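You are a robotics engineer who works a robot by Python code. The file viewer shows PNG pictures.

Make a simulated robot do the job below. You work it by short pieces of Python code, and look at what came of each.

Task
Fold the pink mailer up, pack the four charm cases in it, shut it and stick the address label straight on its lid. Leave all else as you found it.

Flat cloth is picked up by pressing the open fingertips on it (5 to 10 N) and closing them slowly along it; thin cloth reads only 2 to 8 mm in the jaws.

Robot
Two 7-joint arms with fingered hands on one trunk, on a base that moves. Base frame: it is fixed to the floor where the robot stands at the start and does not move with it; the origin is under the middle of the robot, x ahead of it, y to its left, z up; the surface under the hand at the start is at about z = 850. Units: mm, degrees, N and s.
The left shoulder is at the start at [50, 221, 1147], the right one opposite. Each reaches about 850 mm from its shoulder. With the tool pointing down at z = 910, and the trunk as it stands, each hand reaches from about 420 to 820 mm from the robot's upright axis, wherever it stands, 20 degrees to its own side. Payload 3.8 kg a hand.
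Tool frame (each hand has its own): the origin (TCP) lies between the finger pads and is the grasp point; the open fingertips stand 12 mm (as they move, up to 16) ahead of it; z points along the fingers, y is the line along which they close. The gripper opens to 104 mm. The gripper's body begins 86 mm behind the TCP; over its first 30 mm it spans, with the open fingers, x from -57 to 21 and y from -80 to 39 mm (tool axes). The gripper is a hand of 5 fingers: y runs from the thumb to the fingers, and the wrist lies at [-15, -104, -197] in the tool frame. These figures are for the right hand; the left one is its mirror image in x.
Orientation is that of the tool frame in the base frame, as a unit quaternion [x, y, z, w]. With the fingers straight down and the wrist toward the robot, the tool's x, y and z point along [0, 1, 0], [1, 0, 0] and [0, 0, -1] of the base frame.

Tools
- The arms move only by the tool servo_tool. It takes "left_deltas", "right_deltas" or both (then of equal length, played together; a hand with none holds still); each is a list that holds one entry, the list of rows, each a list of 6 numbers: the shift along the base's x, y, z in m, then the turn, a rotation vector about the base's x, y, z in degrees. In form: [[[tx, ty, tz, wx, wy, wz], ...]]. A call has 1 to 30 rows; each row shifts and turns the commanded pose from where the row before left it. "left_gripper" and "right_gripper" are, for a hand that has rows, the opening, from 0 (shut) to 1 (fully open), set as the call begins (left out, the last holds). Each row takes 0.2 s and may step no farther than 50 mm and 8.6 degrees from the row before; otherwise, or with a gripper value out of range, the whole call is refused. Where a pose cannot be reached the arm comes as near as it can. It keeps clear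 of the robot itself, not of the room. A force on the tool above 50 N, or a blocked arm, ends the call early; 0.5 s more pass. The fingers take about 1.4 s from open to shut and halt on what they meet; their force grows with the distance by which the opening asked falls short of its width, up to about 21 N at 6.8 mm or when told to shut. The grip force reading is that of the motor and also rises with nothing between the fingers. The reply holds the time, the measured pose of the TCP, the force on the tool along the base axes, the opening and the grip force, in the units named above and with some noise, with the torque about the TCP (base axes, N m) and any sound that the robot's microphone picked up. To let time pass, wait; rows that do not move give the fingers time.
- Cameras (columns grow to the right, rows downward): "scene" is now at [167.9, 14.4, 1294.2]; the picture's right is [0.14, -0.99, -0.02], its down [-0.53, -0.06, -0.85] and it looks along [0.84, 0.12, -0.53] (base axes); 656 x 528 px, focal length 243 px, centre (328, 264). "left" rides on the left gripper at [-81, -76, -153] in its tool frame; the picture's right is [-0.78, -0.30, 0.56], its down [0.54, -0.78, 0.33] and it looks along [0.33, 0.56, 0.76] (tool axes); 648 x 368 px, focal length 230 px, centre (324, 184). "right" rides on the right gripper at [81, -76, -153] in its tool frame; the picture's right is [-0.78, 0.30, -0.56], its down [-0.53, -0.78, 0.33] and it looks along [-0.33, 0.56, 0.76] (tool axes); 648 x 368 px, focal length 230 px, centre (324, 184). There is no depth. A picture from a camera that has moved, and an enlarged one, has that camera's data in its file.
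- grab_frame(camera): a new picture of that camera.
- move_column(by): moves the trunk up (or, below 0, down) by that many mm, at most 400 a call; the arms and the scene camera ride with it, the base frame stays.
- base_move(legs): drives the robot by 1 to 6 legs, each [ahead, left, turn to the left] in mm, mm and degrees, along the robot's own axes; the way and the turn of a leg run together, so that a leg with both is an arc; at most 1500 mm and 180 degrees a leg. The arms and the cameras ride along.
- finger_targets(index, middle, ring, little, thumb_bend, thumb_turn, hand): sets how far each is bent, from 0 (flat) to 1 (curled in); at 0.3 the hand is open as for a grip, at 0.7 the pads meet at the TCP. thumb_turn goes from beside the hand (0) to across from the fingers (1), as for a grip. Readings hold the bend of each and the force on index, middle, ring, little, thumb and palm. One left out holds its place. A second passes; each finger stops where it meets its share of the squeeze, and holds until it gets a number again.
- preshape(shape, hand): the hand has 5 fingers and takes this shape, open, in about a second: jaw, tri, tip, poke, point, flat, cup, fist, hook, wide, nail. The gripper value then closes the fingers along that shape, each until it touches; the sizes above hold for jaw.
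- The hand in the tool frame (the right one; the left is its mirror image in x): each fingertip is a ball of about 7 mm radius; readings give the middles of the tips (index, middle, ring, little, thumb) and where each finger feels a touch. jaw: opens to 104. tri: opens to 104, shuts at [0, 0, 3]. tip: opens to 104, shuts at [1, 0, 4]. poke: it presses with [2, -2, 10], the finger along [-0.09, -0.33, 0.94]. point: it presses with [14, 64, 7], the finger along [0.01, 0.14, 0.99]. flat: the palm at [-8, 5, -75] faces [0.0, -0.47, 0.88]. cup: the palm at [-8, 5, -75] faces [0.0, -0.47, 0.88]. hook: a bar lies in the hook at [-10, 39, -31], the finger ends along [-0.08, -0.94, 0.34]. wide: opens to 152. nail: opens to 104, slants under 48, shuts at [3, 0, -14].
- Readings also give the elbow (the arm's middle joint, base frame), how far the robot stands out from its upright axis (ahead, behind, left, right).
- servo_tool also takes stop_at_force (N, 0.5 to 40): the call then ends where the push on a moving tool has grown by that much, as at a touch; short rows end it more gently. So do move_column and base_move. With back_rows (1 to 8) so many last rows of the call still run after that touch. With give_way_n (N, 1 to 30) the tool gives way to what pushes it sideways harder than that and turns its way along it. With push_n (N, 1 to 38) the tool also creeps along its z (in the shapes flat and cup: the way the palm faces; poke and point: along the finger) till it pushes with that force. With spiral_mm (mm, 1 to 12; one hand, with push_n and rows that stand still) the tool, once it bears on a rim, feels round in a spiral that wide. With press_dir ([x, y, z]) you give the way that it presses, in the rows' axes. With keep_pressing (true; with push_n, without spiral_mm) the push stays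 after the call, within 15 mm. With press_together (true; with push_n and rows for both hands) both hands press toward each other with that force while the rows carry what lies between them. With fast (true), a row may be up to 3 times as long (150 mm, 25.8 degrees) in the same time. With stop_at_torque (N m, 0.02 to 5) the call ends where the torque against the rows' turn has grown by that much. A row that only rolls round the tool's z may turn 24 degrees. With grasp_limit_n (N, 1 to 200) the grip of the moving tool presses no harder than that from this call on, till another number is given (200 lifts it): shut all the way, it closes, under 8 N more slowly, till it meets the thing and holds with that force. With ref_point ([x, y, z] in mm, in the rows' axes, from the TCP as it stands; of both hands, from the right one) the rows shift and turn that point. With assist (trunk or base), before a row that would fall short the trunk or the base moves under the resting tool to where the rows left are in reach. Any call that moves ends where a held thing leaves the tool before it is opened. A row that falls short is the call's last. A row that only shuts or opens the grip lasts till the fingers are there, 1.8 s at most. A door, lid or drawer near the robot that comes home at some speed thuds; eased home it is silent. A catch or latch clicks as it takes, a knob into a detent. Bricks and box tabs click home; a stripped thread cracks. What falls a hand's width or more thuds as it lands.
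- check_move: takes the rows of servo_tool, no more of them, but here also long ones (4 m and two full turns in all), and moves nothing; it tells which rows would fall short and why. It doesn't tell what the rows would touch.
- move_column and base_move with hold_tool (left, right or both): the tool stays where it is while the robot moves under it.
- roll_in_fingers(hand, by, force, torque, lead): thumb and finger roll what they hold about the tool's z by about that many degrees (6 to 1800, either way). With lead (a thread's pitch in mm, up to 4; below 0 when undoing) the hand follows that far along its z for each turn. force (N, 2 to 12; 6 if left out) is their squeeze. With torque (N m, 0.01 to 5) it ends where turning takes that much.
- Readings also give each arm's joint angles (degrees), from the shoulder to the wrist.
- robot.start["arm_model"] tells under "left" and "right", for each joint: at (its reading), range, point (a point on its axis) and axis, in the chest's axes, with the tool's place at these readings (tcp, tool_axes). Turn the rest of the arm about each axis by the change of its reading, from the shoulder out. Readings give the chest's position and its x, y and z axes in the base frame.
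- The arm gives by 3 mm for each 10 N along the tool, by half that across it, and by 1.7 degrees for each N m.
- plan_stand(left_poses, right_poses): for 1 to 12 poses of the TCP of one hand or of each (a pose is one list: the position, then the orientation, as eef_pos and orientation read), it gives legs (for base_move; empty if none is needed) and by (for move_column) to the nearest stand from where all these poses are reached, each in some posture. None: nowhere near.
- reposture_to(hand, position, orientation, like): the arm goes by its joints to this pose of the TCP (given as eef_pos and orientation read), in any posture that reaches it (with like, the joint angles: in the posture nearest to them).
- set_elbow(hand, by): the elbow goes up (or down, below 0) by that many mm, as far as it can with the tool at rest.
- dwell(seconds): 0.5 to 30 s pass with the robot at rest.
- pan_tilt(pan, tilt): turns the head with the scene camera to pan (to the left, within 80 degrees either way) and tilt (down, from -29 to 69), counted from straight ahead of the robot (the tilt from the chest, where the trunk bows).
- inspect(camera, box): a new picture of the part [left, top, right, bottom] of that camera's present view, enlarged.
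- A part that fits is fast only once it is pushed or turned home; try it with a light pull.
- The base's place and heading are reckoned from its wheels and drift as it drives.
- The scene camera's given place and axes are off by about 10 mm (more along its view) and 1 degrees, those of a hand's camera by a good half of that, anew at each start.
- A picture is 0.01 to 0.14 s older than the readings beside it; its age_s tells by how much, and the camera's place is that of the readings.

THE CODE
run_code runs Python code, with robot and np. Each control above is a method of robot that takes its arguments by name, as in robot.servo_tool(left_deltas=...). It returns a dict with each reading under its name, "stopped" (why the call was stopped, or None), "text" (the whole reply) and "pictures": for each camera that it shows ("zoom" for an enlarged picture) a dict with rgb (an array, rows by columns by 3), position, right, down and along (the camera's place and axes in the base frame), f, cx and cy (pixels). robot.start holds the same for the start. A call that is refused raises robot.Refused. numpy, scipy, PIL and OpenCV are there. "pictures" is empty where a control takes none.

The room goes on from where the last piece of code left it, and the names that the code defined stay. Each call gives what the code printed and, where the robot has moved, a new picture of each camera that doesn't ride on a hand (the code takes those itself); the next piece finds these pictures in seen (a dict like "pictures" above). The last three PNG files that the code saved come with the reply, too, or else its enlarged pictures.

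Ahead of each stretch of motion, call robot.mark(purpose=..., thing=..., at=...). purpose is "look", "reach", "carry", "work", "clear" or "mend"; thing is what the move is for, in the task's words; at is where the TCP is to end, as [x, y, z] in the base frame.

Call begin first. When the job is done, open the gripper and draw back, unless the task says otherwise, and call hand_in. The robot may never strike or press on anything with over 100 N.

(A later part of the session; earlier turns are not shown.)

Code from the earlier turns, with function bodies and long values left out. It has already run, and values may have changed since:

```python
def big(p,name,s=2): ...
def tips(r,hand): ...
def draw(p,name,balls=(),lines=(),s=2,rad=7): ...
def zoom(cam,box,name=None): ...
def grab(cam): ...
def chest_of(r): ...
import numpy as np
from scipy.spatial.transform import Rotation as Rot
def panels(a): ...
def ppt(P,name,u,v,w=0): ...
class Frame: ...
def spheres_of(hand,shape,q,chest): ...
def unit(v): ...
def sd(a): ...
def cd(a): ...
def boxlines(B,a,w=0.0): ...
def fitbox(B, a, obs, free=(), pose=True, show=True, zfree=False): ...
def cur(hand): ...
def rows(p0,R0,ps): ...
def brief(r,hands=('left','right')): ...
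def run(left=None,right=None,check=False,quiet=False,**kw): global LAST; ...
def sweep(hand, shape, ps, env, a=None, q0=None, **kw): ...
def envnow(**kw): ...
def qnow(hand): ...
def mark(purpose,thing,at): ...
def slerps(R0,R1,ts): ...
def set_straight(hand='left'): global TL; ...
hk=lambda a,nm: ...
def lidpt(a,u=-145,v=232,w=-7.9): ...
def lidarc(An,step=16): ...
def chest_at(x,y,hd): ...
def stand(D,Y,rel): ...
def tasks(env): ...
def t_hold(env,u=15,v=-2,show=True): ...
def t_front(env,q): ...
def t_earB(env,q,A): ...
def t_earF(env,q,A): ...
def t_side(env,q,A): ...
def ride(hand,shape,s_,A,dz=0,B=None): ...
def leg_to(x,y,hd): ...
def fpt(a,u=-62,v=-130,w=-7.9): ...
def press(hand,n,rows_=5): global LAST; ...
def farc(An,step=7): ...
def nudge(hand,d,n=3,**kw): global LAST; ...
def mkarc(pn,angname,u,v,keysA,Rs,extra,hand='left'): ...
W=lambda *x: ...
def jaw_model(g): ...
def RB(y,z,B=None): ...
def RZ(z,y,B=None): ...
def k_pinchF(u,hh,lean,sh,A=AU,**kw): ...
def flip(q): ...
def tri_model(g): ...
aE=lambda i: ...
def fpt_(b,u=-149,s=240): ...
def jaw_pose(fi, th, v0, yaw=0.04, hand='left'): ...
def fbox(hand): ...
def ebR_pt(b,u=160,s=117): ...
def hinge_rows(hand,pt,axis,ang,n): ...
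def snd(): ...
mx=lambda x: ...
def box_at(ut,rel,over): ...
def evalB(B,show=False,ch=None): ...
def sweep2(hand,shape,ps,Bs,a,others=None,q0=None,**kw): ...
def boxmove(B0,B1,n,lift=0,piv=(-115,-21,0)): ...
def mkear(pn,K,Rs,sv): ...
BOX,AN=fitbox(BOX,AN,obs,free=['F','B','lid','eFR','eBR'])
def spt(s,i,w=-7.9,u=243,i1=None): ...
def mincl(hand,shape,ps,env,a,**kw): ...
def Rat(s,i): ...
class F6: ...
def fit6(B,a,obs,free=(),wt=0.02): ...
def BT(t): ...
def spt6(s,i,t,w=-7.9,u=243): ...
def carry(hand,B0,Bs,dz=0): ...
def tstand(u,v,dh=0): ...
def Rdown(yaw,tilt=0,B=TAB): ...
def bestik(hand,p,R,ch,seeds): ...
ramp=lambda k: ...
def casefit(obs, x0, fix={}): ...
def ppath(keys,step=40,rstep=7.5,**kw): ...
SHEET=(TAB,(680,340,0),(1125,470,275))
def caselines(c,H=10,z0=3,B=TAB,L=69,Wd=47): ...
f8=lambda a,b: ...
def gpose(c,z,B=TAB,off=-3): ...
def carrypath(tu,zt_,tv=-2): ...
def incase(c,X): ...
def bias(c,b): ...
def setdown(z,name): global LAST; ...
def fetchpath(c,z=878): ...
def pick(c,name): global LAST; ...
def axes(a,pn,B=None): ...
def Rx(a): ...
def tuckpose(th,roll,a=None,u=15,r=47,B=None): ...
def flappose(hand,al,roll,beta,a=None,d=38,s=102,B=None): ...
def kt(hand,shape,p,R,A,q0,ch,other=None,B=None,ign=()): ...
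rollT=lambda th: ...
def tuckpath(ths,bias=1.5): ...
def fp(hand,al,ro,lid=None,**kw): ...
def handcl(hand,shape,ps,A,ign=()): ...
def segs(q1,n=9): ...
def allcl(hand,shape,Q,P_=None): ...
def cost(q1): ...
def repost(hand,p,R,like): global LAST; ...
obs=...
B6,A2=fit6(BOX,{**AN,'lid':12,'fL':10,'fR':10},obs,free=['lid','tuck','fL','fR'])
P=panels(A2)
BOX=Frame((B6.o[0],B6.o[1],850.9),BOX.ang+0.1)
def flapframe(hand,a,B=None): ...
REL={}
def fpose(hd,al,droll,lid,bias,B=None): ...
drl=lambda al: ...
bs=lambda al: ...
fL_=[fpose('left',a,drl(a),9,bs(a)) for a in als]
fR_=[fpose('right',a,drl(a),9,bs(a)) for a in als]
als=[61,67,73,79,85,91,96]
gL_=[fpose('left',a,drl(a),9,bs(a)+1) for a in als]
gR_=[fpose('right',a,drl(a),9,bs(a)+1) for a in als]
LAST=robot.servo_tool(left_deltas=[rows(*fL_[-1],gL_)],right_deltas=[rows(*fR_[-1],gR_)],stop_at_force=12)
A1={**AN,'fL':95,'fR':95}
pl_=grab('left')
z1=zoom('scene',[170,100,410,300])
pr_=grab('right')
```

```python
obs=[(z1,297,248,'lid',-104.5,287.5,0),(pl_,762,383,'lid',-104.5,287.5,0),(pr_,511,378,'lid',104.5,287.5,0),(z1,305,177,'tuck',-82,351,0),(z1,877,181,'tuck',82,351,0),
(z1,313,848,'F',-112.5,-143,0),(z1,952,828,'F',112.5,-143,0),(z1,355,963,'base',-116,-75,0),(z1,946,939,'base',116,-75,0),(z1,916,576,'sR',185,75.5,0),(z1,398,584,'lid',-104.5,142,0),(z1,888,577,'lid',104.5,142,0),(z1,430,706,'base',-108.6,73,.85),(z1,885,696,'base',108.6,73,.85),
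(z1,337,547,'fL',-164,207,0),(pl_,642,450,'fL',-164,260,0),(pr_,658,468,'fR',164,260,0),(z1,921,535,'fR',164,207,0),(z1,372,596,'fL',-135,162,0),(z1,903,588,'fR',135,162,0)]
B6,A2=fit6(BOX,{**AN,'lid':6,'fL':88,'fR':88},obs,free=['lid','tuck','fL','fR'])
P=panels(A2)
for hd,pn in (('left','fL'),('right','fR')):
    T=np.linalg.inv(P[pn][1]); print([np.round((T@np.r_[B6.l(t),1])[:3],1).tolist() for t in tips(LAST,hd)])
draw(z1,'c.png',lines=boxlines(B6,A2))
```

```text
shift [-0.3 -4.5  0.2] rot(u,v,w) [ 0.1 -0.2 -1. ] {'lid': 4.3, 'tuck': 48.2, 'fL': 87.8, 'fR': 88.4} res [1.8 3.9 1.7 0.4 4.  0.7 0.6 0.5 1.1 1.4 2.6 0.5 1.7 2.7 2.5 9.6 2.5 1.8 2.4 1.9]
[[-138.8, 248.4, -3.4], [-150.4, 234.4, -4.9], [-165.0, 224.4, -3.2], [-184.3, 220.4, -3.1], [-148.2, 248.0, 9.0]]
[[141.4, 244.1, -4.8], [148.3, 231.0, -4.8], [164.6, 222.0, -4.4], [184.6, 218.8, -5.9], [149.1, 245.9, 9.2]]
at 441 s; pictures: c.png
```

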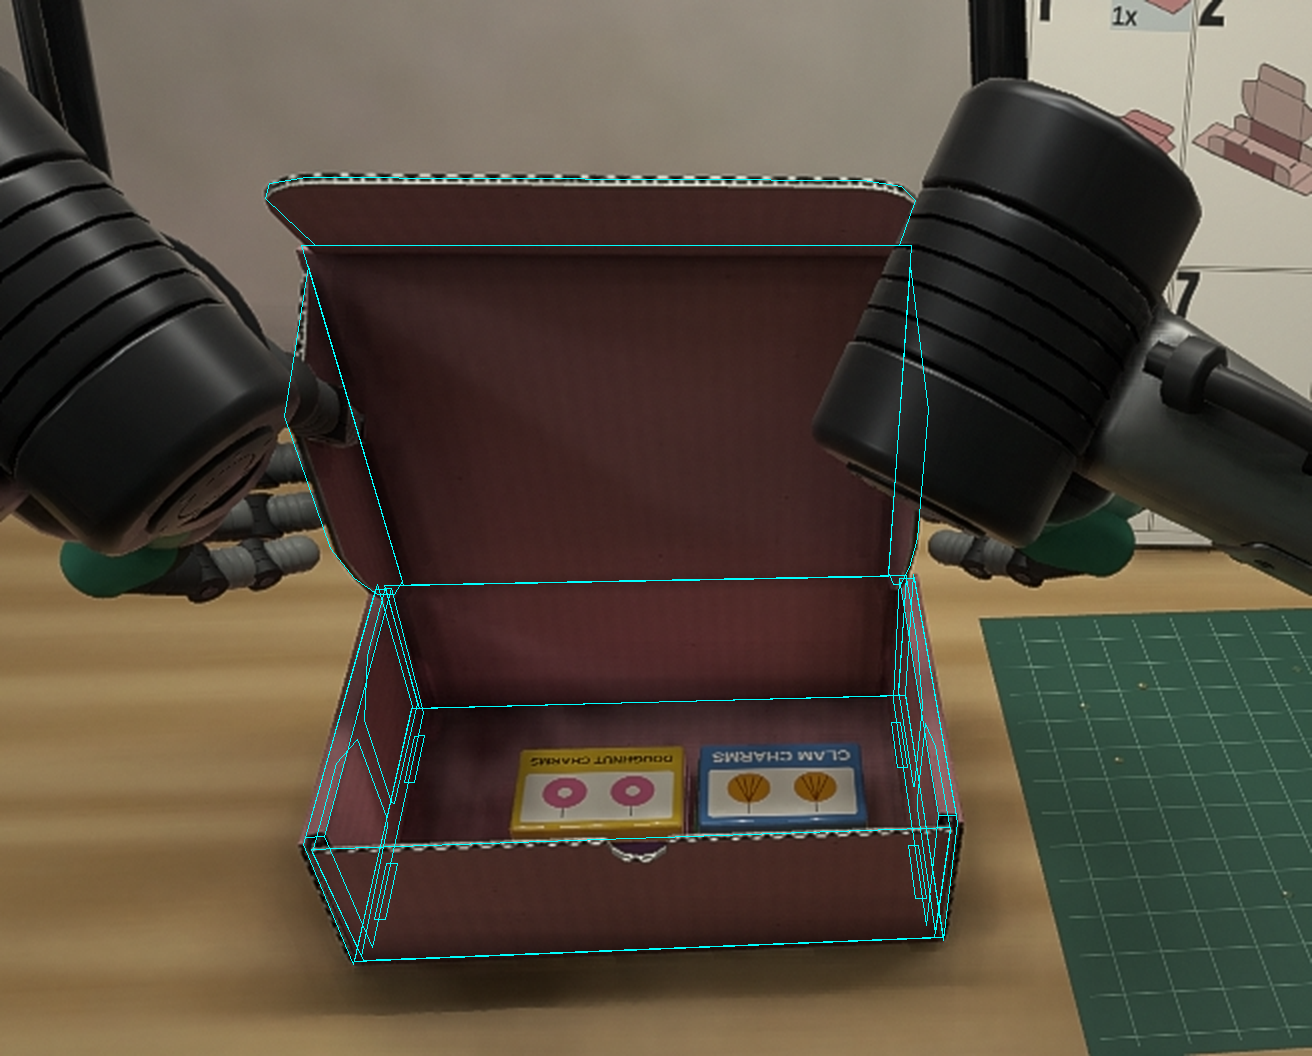

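```python
BOX=Frame((B6.o[0],B6.o[1],850.9),BOX.ang-1.0); AN.update(lid=4.3,tuck=47,fL=88,fR=88)
hp=ppt(panels(AN),'lid',0,142,0); print(hp)
def closeposes(hd,ang,n,roll):
    ps=hinge_rows(hd,hp,(1,0,0),ang,n); o=[]
    for k,(p,R) in enumerate(ps):
        R2=R@Rx(-roll*min(1,(k+1)/3)); o.append((p+R@[0,0,3.5]-R2@[0,0,3.5],R2))
    return o
cL=closeposes('left',33,11,6); cR=closeposes('right',33,11,6)
print(handcl('right','j0',cR[-1:],{**AN,'lid':37.3},ign=('fR',)),handcl('left','j0',cL[-1:],{**AN,'lid':37.3},ign=('fL',)))
run(left=cL,right=cR,check=True)
mark('work','lid of the pink mailer',cR[-1][0])
run(left=cL,right=cR,stop_at_force=9)
print(fbox('left'),fbox('right'),BOX.l(cur('left')[0]),BOX.l(cL[-1][0]),BOX.l(cur('right')[0]),BOX.l(cR[-1][0]))
A1={**AN,'lid':37}
pl_=grab('left'); draw(pl_,'b.png',lines=boxlines(BOX,A1))
z1=zoom('scene',[190,120,390,300]); draw(z1,'c.png',lines=boxlines(BOX,A1))
pr_=grab('right'); draw(pr_,'a.png',lines=boxlines(BOX,A1))
```

```text
[ 0.  75.8 68. ]
[('sR', (8.2, 0)), ('tR', (8.2, 0)), ('iR', (10.4, 0)), ('eFR', (10.7, 0)), ('F', (24.0, 0))] [('sL', (9.2, 0)), ('tL', (9.2, 0)), ('iL', (10.4, 0)), ('eFL', (11.3, 0)), ('F', (20.3, 0))]
rows 11 max step {'left': (np.float64(6.0), np.float64(3.6)), 'right': (np.float64(5.9), np.float64(3.6))}
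['every row is in reach']
t 443.9 stopped None [('left_touch', [[-1.6, 5.4, 5.9], [7.9, 6.9, 9.1], [26.6, 0.9, -0.1], None, [-0.8, -9.0, -20.0]]), ('right_touch', [[6.5, 3.4, 4.9], [-1.9, 5.1, 11.8], [-26.1, 0.4, 1.4], None, [0.5, -10.8, -20.9]])]
  left tip(box) [-109.   -13.2  129.4] F [0.2, 10.6, 1.8] ff [17.8, 11.7, 2.7, 0.0, 20.7, 0.1] w 0.0 q [34, 34, -56, 122, -42, -84, 165]
  right tip(box) [105.2 -14.  133.5] F [1.2, -11.5, -0.4] ff [16.1, 13.8, 3.2, 0.0, 20.9, 0.0] w 1.9 q [44, 32, -68, 120, -41, -97, 167]
  extra: ['left_touch: [[-1.6, 5.4, 5.9], [7.9, 6.9, 9.1], [26.6, 0.9, -0.1], -, [-0.8, -9.0, -20.0]]', 'right_touch: [[6.5, 3.4, 4.9], [-1.9, 5.1, 11.8], [-26.1, 0.4, 1.4], -, [0.5, -10.8, -20.9]]', "left joints allow a turn about the tool's z of: [360.0, -100.0]", "right joints allow a turn about the tool's z of: [90.0, -360.0]"]
[-10.5   1.3   1.8] [11.6  0.  -0.4] [-102.  -21.  128.] [-104.8  -22.   127.5] [100.9 -20.2 126.6] [104.4 -20.  125.7]
at 444 s; pictures: scene, b.png, c.png, a.png
```

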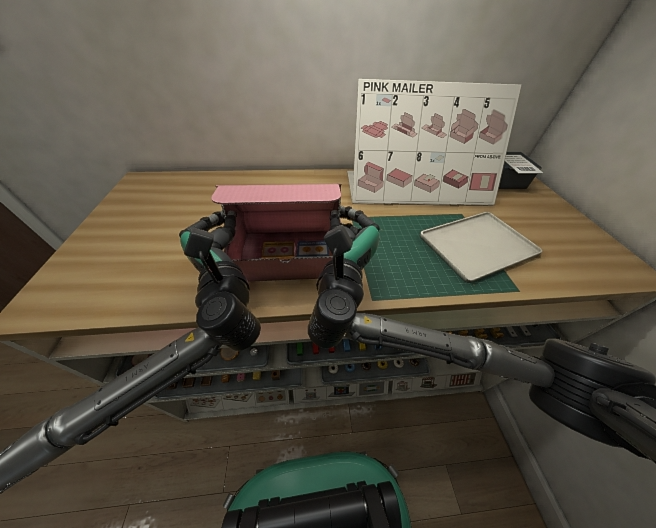

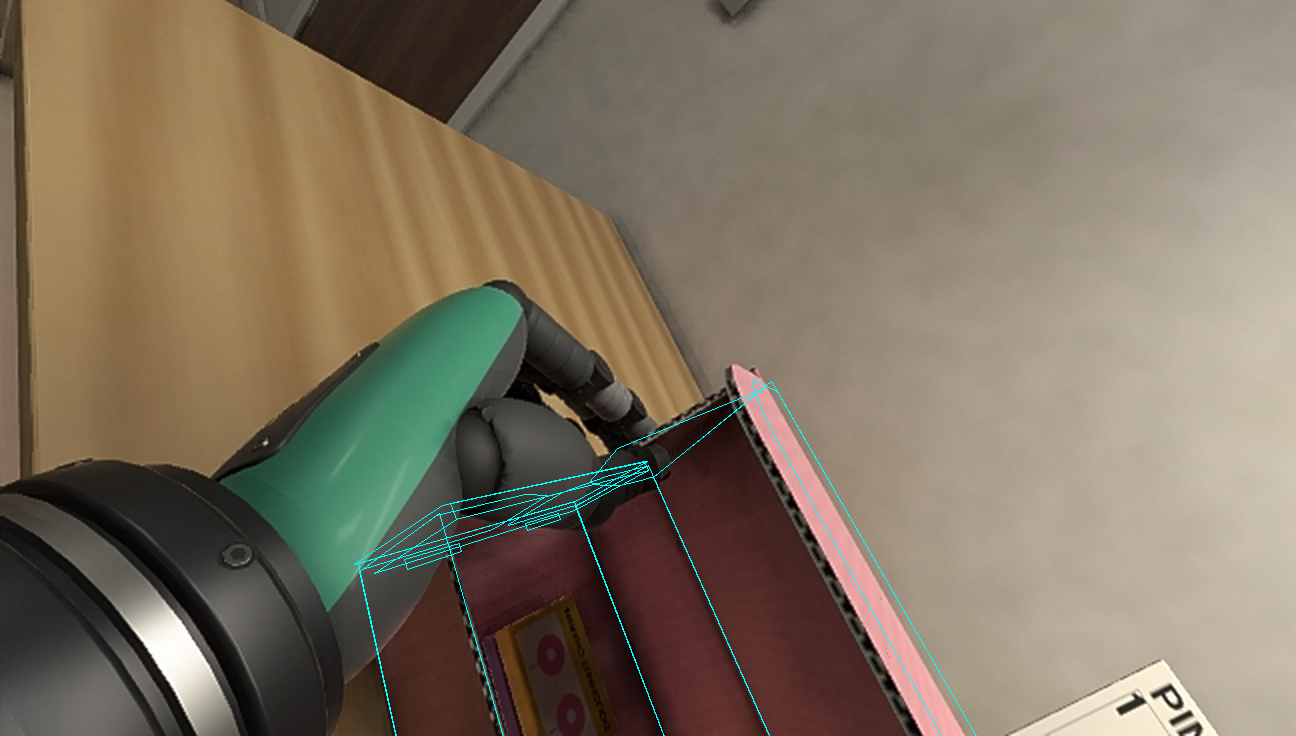

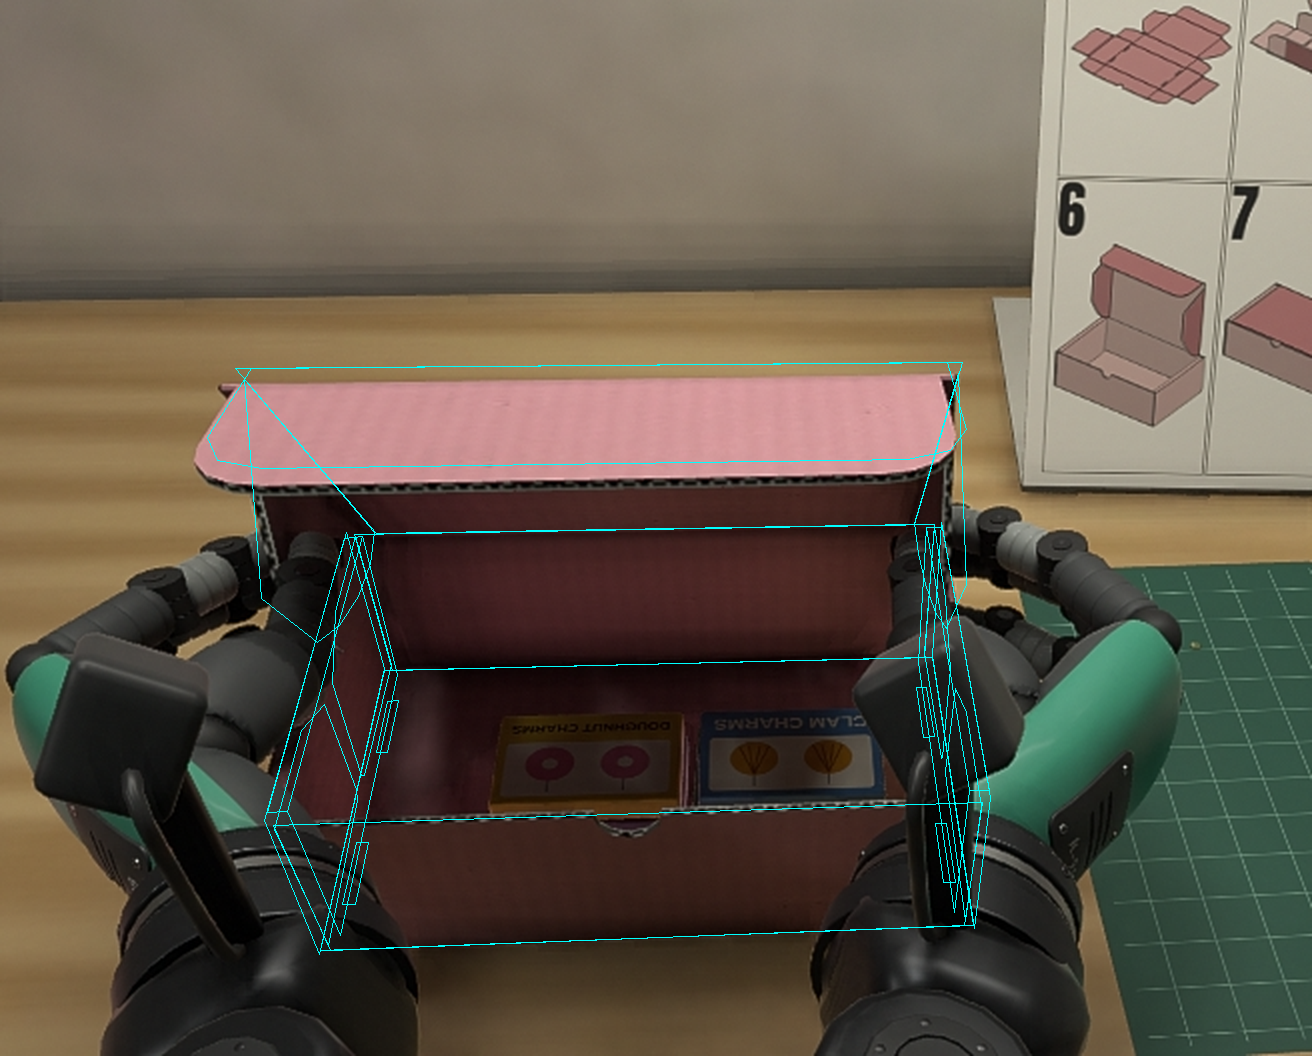

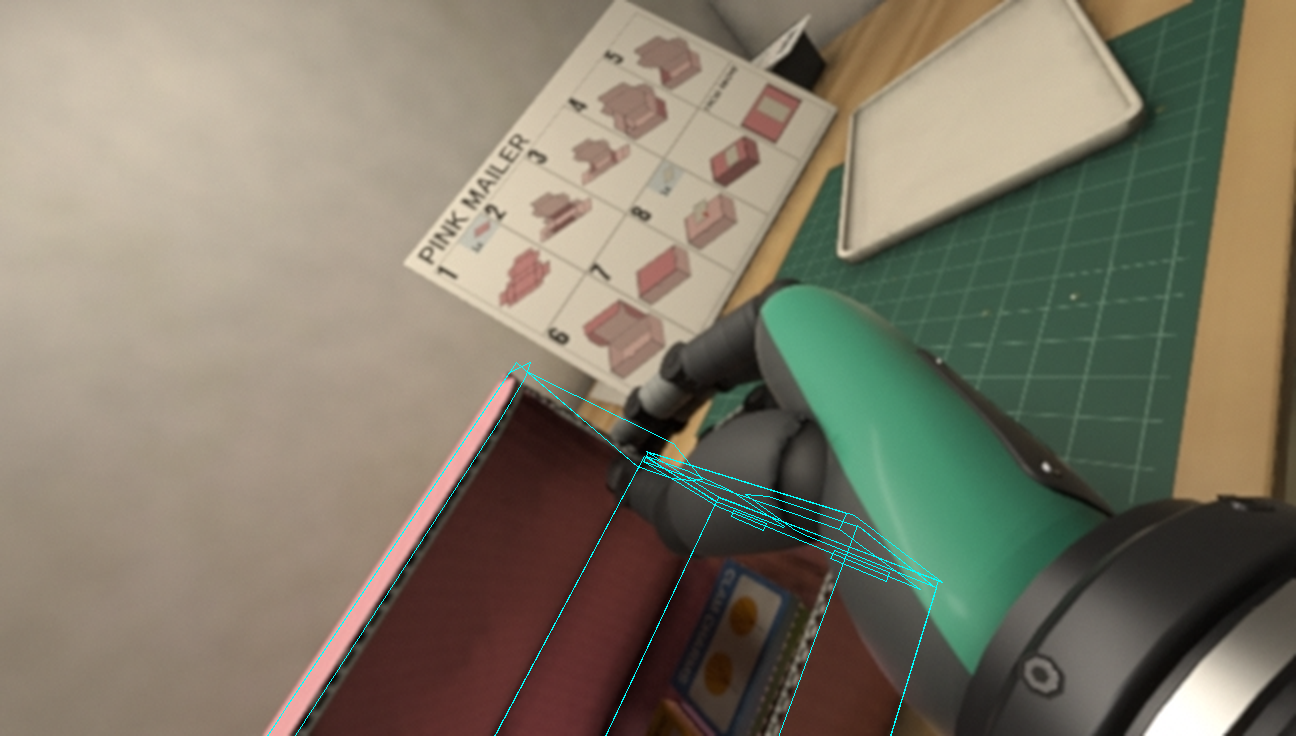

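```python
obs=[(z1,220,386,'lid',-104.5,287.5,0),(z1,953,375,'lid',104.5,287.5,0),(z1,245,489,'tuck',-82,351,0),(z1,902,477,'tuck',82,351,0),(pl_,757,371,'lid',-104.5,287.5,0),
(z1,596,816,'F',-12,-143,0),(z1,661,814,'F',11,-143,0),(z1,420,822,'F',-70,-143,0),(z1,600,940,'base',-15,-75,0)]
_,A2=fitbox(BOX,{**AN,'lid':39},obs[:5],free=['lid','tuck'],pose=False)
AN.update(lid=float(A2['lid']),tuck=float(A2['tuck']),fL=88,fR=88)
def corner(lid,th,sf,r,u=0,B=None,gapf=0,gapt=0):
    B=B or BOX; A={**AN,'lid':lid,'tuck':th}; P=panels(A)
    F=ppt(P,'lid',u,142+sf,-8.3-gapf); T=ppt(P,'tuck',u,287.5+r,-8.3-gapt)
    y=unit(F-T); R=RB(y,[0,0,-1],B); g=(np.linalg.norm(F-T)-15)/104
    return B.w((F+T)/2)-R@[0,0,3.5],R,g,A
ch=chest_of(LAST); oL=spheres_of('left','j0',qnow('left'),ch); q=np.array([70,25,-60,100,10,-90,60.])
for lid,th,sf,r in [(AN['lid'],AN['tuck'],112,38),(AN['lid'],AN['tuck'],125,38),(50,55,112,38),(56,75,112,38),(61,92,112,38),(65,104,112,38),(70,102,112,38)]:
    p,R,g,A=corner(lid,th,sf,r); sh='j%d'%(5*round(g*20)); q,t=kt('right',sh,p,R,A,q,ch,oL)
    P=panels(A); print(round(lid),round(th),'g %.2f'%g,np.round(BOX.l(p)),'pitch',round(np.degrees(np.arcsin(-R[2,1]))),t,'tip',np.round(ppt(P,'tuck',0,351,0)[1:],1))
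```

```text
box [525.4 228.5 850.9] 5.84 {'lid': 39.0, 'tuck': 44.8} res [4.3 3.2 4.2 1.6 5.9]
39 45 g 0.55 [ -0. -16. 182.] pitch 29 [99, 9, -70, 64, 74, -103, 55] e0 lid:-3 tuck:-3 fR:58 other:84 tip [-75.7 191.9]
39 45 g 0.44 [  0. -20. 188.] pitch 24 [99, 12, -72, 72, 73, -101, 59] e0 lid:-3 tuck:-3 fR:58 other:85 tip [-75.7 191.9]
50 55 g 0.54 [  0. -37. 159.] pitch 12 [92, 18, -70, 90, 60, -100, 68] e0 lid:-3 tuck:-2 fR:58 other:69 tip [-94.9 149.6]
56 75 g 0.50 [ -0. -44. 141.] pitch -4 [84, 22, -70, 107, 39, -100, 74] e0 lid:-3 tuck:-2 other:46 F:54 tip [-91.7 112.1]
61 92 g 0.45 [ -0. -47. 125.] pitch -19 [73, 22, -70, 116, 15, -100, 75] e0 other:-11 lid:-3 tuck:-2 F:32 tip [-79.9  86. ]
65 104 g 0.41 [  0. -47. 115.] pitch -29 [61, 22, -69, 119, -5, -98, 71] e0 other:-39 lid:-2 tuck:-2 F:19 tip [-68.2  70.9]
70 102 g 0.41 [  0. -52. 104.] pitch -33 [55, 21, -68, 120, -15, -95, 70] e0 other:-19 lid:-3 tuck:-2 F:7 tip [-70.1  58.7]
at 444 s; pictures: none, as the robot has not moved
```

```python
def capped(lid,th,sf,r,pmax=12,gap=1.0,g=None):
    p,R,g0,A=corner(lid,th,sf,r,gapf=gap,gapt=gap); g=g0 if g is None else g
    T=p+R@[0,-(15+104*g0)/2,3.5]; pit=np.degrees(np.arcsin(-R[2,1]))
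    if pit>pmax: R=RB([0,cd(pmax),-sd(pmax)],[0,0,-1])
    return T-R@[0,-(15+104*g)/2,3.5],R,g,A
pR0,RR0=cur('right'); pL0,RL0=cur('left'); b=BOX.l(pR0); bl=BOX.l(pL0)
ph,Rh,_,_=capped(31,45,112,38,g=0.5,gap=16); print(BOX.l(ph))
Rm=slerps(RR0,Rh,[0.08,0.4,0.8])
kR=[(pR0,RR0),(BOX.w(b+[6,-3,2]),RR0),(BOX.w(b+[18,-48,10]),RR0),(BOX.w((165,-85,165)),Rm[0]),(BOX.w((165,-60,250)),Rm[1]),(BOX.w((80,-22,262)),Rm[2]),(ph,Rh)]
pR=ppath(kR,step=[4,18,30,36,36,30])
RLe=fp('left',2,28,lid=5)[1]; RLe=Rot.from_rotvec(np.radians(-0)*np.array([0,0,1.])).as_matrix()@RLe
Rm=slerps(RL0,RLe,[0.1,0.55])
kL=[(pL0,RL0),(BOX.w(bl+[-6,-3,2]),RL0),(BOX.w(bl+[-18,-48,10]),RL0),(BOX.w((-165,-85,150)),Rm[0]),(BOX.w((-200,-70,165)),Rm[1]),(BOX.w((-205,-45,170)),RLe)]
pL=ppath(kL,step=[4,18,30,30,25])
print(len(pR),len(pL))
for lid in (39,30):
    A={**AN,'lid':lid,'fL':85,'fR':85}; print(lid,handcl('right','j35',pR[2:],A),handcl('left','j35',pL[2:],A))
sweep('right','j35',pR[3:],envnow(obst=[SHEET]),a=AN); sweep('left','j35',pL[3:],envnow(obst=[SHEET]),a=AN)
run(left=pL,right=pR,check=True)
for p,R in pR[:8]: print(np.round(BOX.l(p)),end='')
```

```text
[  0.    7.5 224.6]
22 15
39 [('fR', (14.3, 0)), ('sR', (21.7, 0)), ('tR', (21.7, 0)), ('eFR', (25.1, 0)), ('iR', (26.9, 0))] [('fL', (14.7, 0)), ('sL', (21.2, 0)), ('tL', (21.2, 0)), ('eFL', (24.6, 0)), ('iL', (26.1, 0))]
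30 [('tuck', (11.2, 19)), ('fR', (13.0, 0)), ('lid', (21.5, 19)), ('sR', (21.7, 0)), ('tR', (21.7, 0))] [('fL', (14.3, 0)), ('sL', (21.2, 0)), ('tL', (21.2, 0)), ('eFL', (24.6, 0)), ('iL', (26.1, 0))]
right sweep 19 [('-ikerr', (-46.2, 5)), ('fR', (15.0, 0)), ('sR', (25.7, 0)), ('tR', (25.7, 0)), ('eFR', (29.1, 0)), ('iR', (30.8, 0))] q end [99, 12, -66, 74, 61, -101, 58]
left sweep 12 [('-ikerr', (-0.0, 11)), ('fL', (13.3, 0)), ('sL', (25.9, 0)), ('tL', (25.9, 0)), ('eFL', (29.4, 0)), ('F', (30.5, 0))] q end [4, 76, -3, 130, 28, -26, 96]
rows 22 max step {'left': (np.float64(27.6), np.float64(7.4)), 'right': (np.float64(31.3), np.float64(7.3))}
['right hand would fall short: row 8, 9, 10, 11, 12, 13 (row 8: joint 4 at its end (1 is at the shoulder); short by 19.0 mm and 7.0 degrees; another posture of the arm reaches the last pose; with assist the robot looks for a place from which the rows are in reach)']
[102. -21. 127.][105. -22. 128.][109. -28. 129.][112. -47. 132.][117. -66. 136.][140. -78. 146.][165. -85. 163.][165. -83. 182.]
at 444 s; pictures: scene
```

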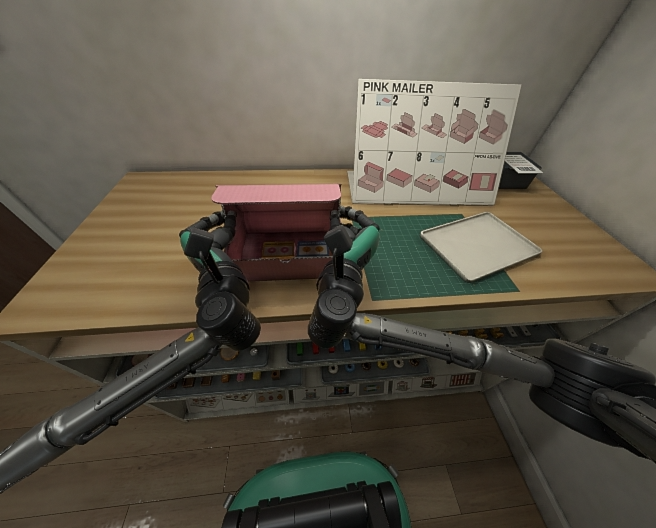

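```python
Rm=slerps(RR0,Rh,[0.04,0.22,0.5,0.82])
kR=[(pR0,RR0),(BOX.w(b+[6,-3,2]),RR0),(BOX.w(b+[16,-40,7]),RR0),(BOX.w((152,-58,140)),Rm[0]),(BOX.w((168,-12,180)),Rm[1]),(BOX.w((160,18,250)),Rm[2]),(BOX.w((80,14,262)),Rm[3]),(ph,Rh)]
pR=ppath(kR,step=[4,16,25,32,36,36,30])
Rm=slerps(RL0,RLe,[0.06,0.5])
kL=[(pL0,RL0),(BOX.w(bl+[-6,-3,2]),RL0),(BOX.w(bl+[-16,-40,7]),RL0),(BOX.w((-155,-60,141)),Rm[0]),(BOX.w((-195,-45,158)),Rm[1]),(BOX.w((-210,-25,165)),RLe)]
pL=ppath(kL,step=[4,16,25,30,25])
print(len(pR),len(pL))
for lid in (39,30):
    A={**AN,'lid':lid,'fL':85,'fR':85}; print(lid,handcl('right','j35',pR[2:],A),handcl('left','j35',pL[2:],A))
qs=sweep('right','j35',pR[3:],envnow(obst=[SHEET]),a=AN); print(max(q[3] for q in qs)); qs=sweep('left','j35',pL[3:],envnow(obst=[SHEET]),a=AN); print(max(q[3] for q in qs))
run(left=pL,right=pR,check=True)
```

```text
22 15
39 [('fR', (14.0, 0)), ('sR', (21.5, 0)), ('tR', (21.5, 0)), ('eFR', (24.9, 0)), ('iR', (26.7, 0))] [('fL', (14.6, 0)), ('sL', (21.1, 0)), ('tL', (21.1, 0)), ('eFL', (24.4, 0)), ('iL', (26.0, 0))]
30 [('tuck', (11.2, 19)), ('fR', (12.8, 0)), ('sR', (21.5, 0)), ('tR', (21.5, 0)), ('lid', (21.5, 19))] [('fL', (14.2, 0)), ('sL', (21.1, 0)), ('tL', (21.1, 0)), ('eFL', (24.4, 0)), ('iL', (26.0, 0))]
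right sweep 19 [('-ikerr', (-0.0, 18)), ('fR', (15.9, 0)), ('sR', (24.7, 0)), ('tR', (24.7, 0)), ('eFR', (28.2, 0)), ('iR', (29.9, 0))] q end [98, 12, -65, 74, 60, -102, 58]
137.0463146396685
left sweep 12 [('-ikerr', (-0.0, 11)), ('fL', (13.8, 0)), ('sL', (25.3, 0)), ('tL', (25.3, 0)), ('eFL', (28.7, 0)), ('F', (29.7, 0))] q end [22, 79, -21, 125, 25, -24, 101]
136.77375040858078
rows 22 max step {'left': (np.float64(25.3), np.float64(7.4)), 'right': (np.float64(28.7), np.float64(7.4))}
['every row is in reach']
at 444 s; pictures: scene
```

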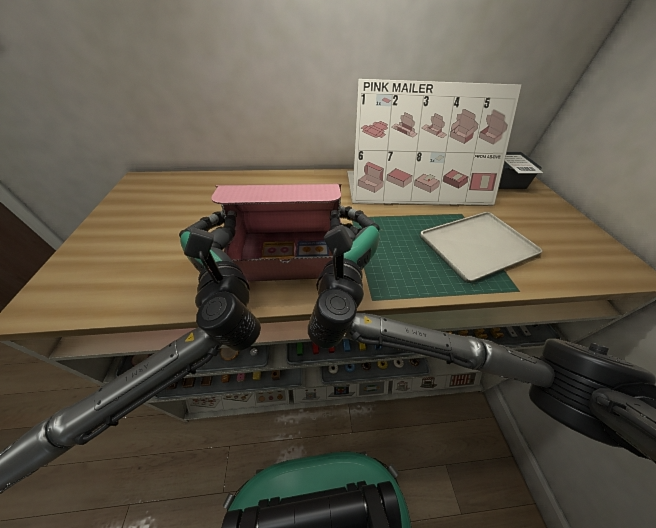

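```python
mark('clear','lid flaps',pR[4][0])
dl=list(map(float,BOX.R@[-0.003,0,0]))+[0.,0.,0.]; dr=list(map(float,BOX.R@[0.003,0,0]))+[0.,0.,0.]
LAST=robot.servo_tool(left_deltas=[[dl]*3],right_deltas=[[dr]*3],left_gripper=0.3,right_gripper=0.3); brief(LAST)
print(BOX.l(cur('left')[0]),BOX.l(cur('right')[0]))
z1=zoom('scene',[190,120,390,300]); draw(z1,'c.png',lines=boxlines(BOX,AN))
pl_=grab('left'); draw(pl_,'b.png',lines=boxlines(BOX,AN))
```

```text
t 445.2 stopped None [('left_touch', [[-5.6, 20.3, 8.8], None, None, None, None]), ('right_touch', [[7.8, 18.3, 7.0], None, None, None, None])]
  left tip(box) [-127.1  -10.5  130. ] F [-0.3, 0.9, 0.6] ff [0.7, 0.0, 0.0, 0.0, 0.1, 0.0] w 28.9 q [28, 33, -51, 123, -43, -79, 163]
  right tip(box) [127.4  -7.8 132.6] F [-0.5, -1.5, -0.2] ff [0.6, 0.0, 0.0, 0.0, 0.0, 0.1] w 30.6 q [39, 32, -63, 121, -43, -92, 165]
  extra: ['left_touch: [[-5.6, 20.3, 8.8], -, -, -, -]', 'right_touch: [[7.8, 18.3, 7.0], -, -, -, -]', "left joints allow a turn about the tool's z of: [360.0, -100.0]", "right joints allow a turn about the tool's z of: [90.0, -360.0]"]
[-105.6  -22.1  126.9] [104.7 -20.5 125.7]
at 445 s; pictures: scene, c.png, b.png
```

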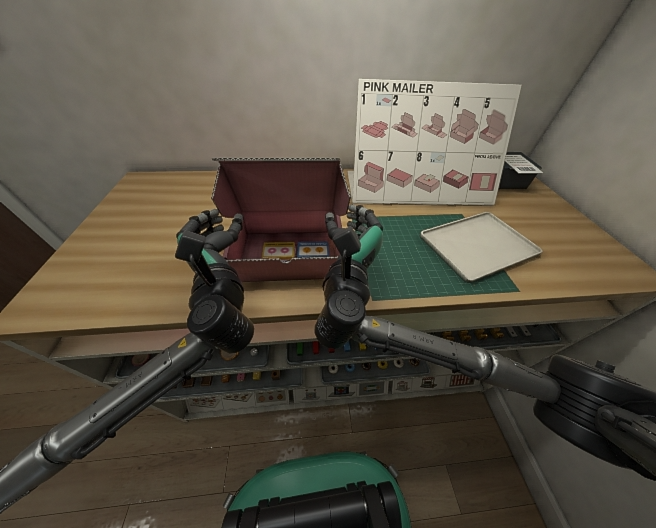

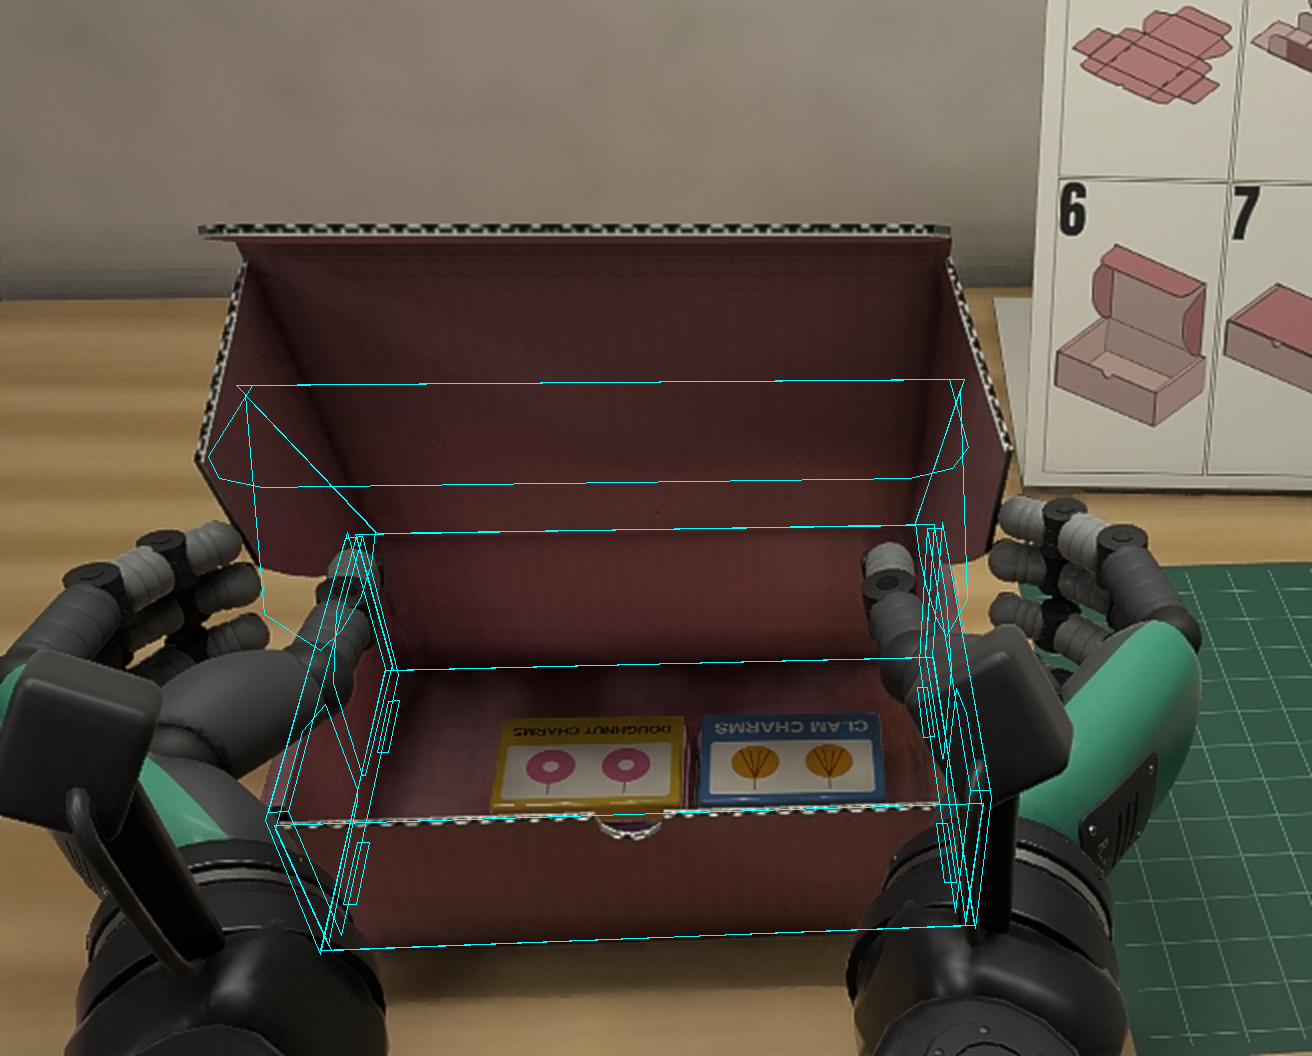

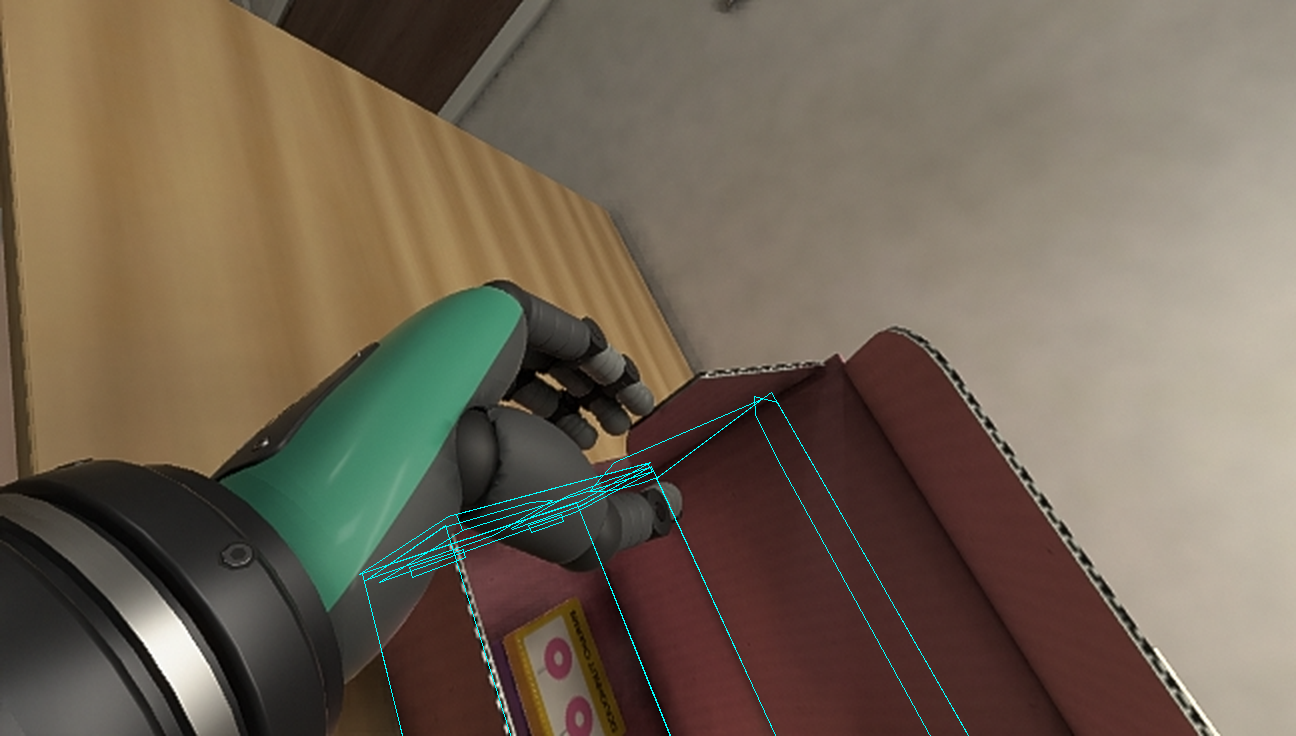

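```python
pr_=grab('right')
obs=[(z1,237,243,'lid',-104.5,287.5,0),(z1,950,241,'lid',104.5,287.5,0),(pl_,836,354,'lid',-104.5,287.5,0),(z1,199,460,'fL',-164,260,0),(z1,1010,451,'fR',164,260,0),(pl_,699,375,'fL',-164,260,0),(pl_,628,427,'fL',-164,207,0),(z1,990,545,'fR',164,207,0),
(z1,283,826,'F',-112.5,-143,0),(z1,596,816,'F',-12,-143,0),(z1,664,813,'F',12,-143,0),(pl_,454,535,'F',-112.5,-143,0),(z1,245,231,'tuck',-82,351,0),(z1,910,230,'tuck',82,351,0),(pl_,935,348,'tuck',-82,351,0)]
Bn,A2=fitbox(BOX,{**AN,'lid':21,'fL':72,'fR':72},obs,free=['lid','tuck','fL','fR'])
print(BOX.l(Bn.o),Bn.ang-BOX.ang)
P=panels(A2)
for hd,pn in (('left','fL'),('right','fR')):
    T=np.linalg.inv(P[pn][1]); print([np.round((T@np.r_[Bn.l(t),1])[:3],1).tolist() for t in tips(LAST,hd)])
za=zoom('scene',[222,195,262,235]); draw(za,'a.png',lines=boxlines(Bn,A2))
zb=zoom('left',[270,180,370,260]); big(zb,'b.png')
draw(pr_,'c.png',lines=boxlines(Bn,A2))
```

```text
box [525.9 230.2 850.9] 6.29 {'lid': 20.6, 'tuck': 43.4, 'fL': 71.5, 'fR': 72.6} res [0.3 0.9 4.5 4.1 0.8 1.  1.1 1.1 3.9 0.8 2.  5.5 0.8 3.8 6.9]
[-1.6  0.7 -0. ] 0.44562329140725065
[[-169.0, 228.7, -0.6], [-174.9, 214.5, 4.2], [-184.8, 200.4, 4.9], [-201.4, 191.3, 6.6], [-170.0, 232.3, 46.5]]
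[[168.5, 231.0, -5.5], [174.7, 215.6, -1.4], [185.2, 200.1, 1.7], [202.5, 192.1, 1.7], [173.9, 229.8, 43.3]]
at 445 s; pictures: a.png, b.png, c.png
```

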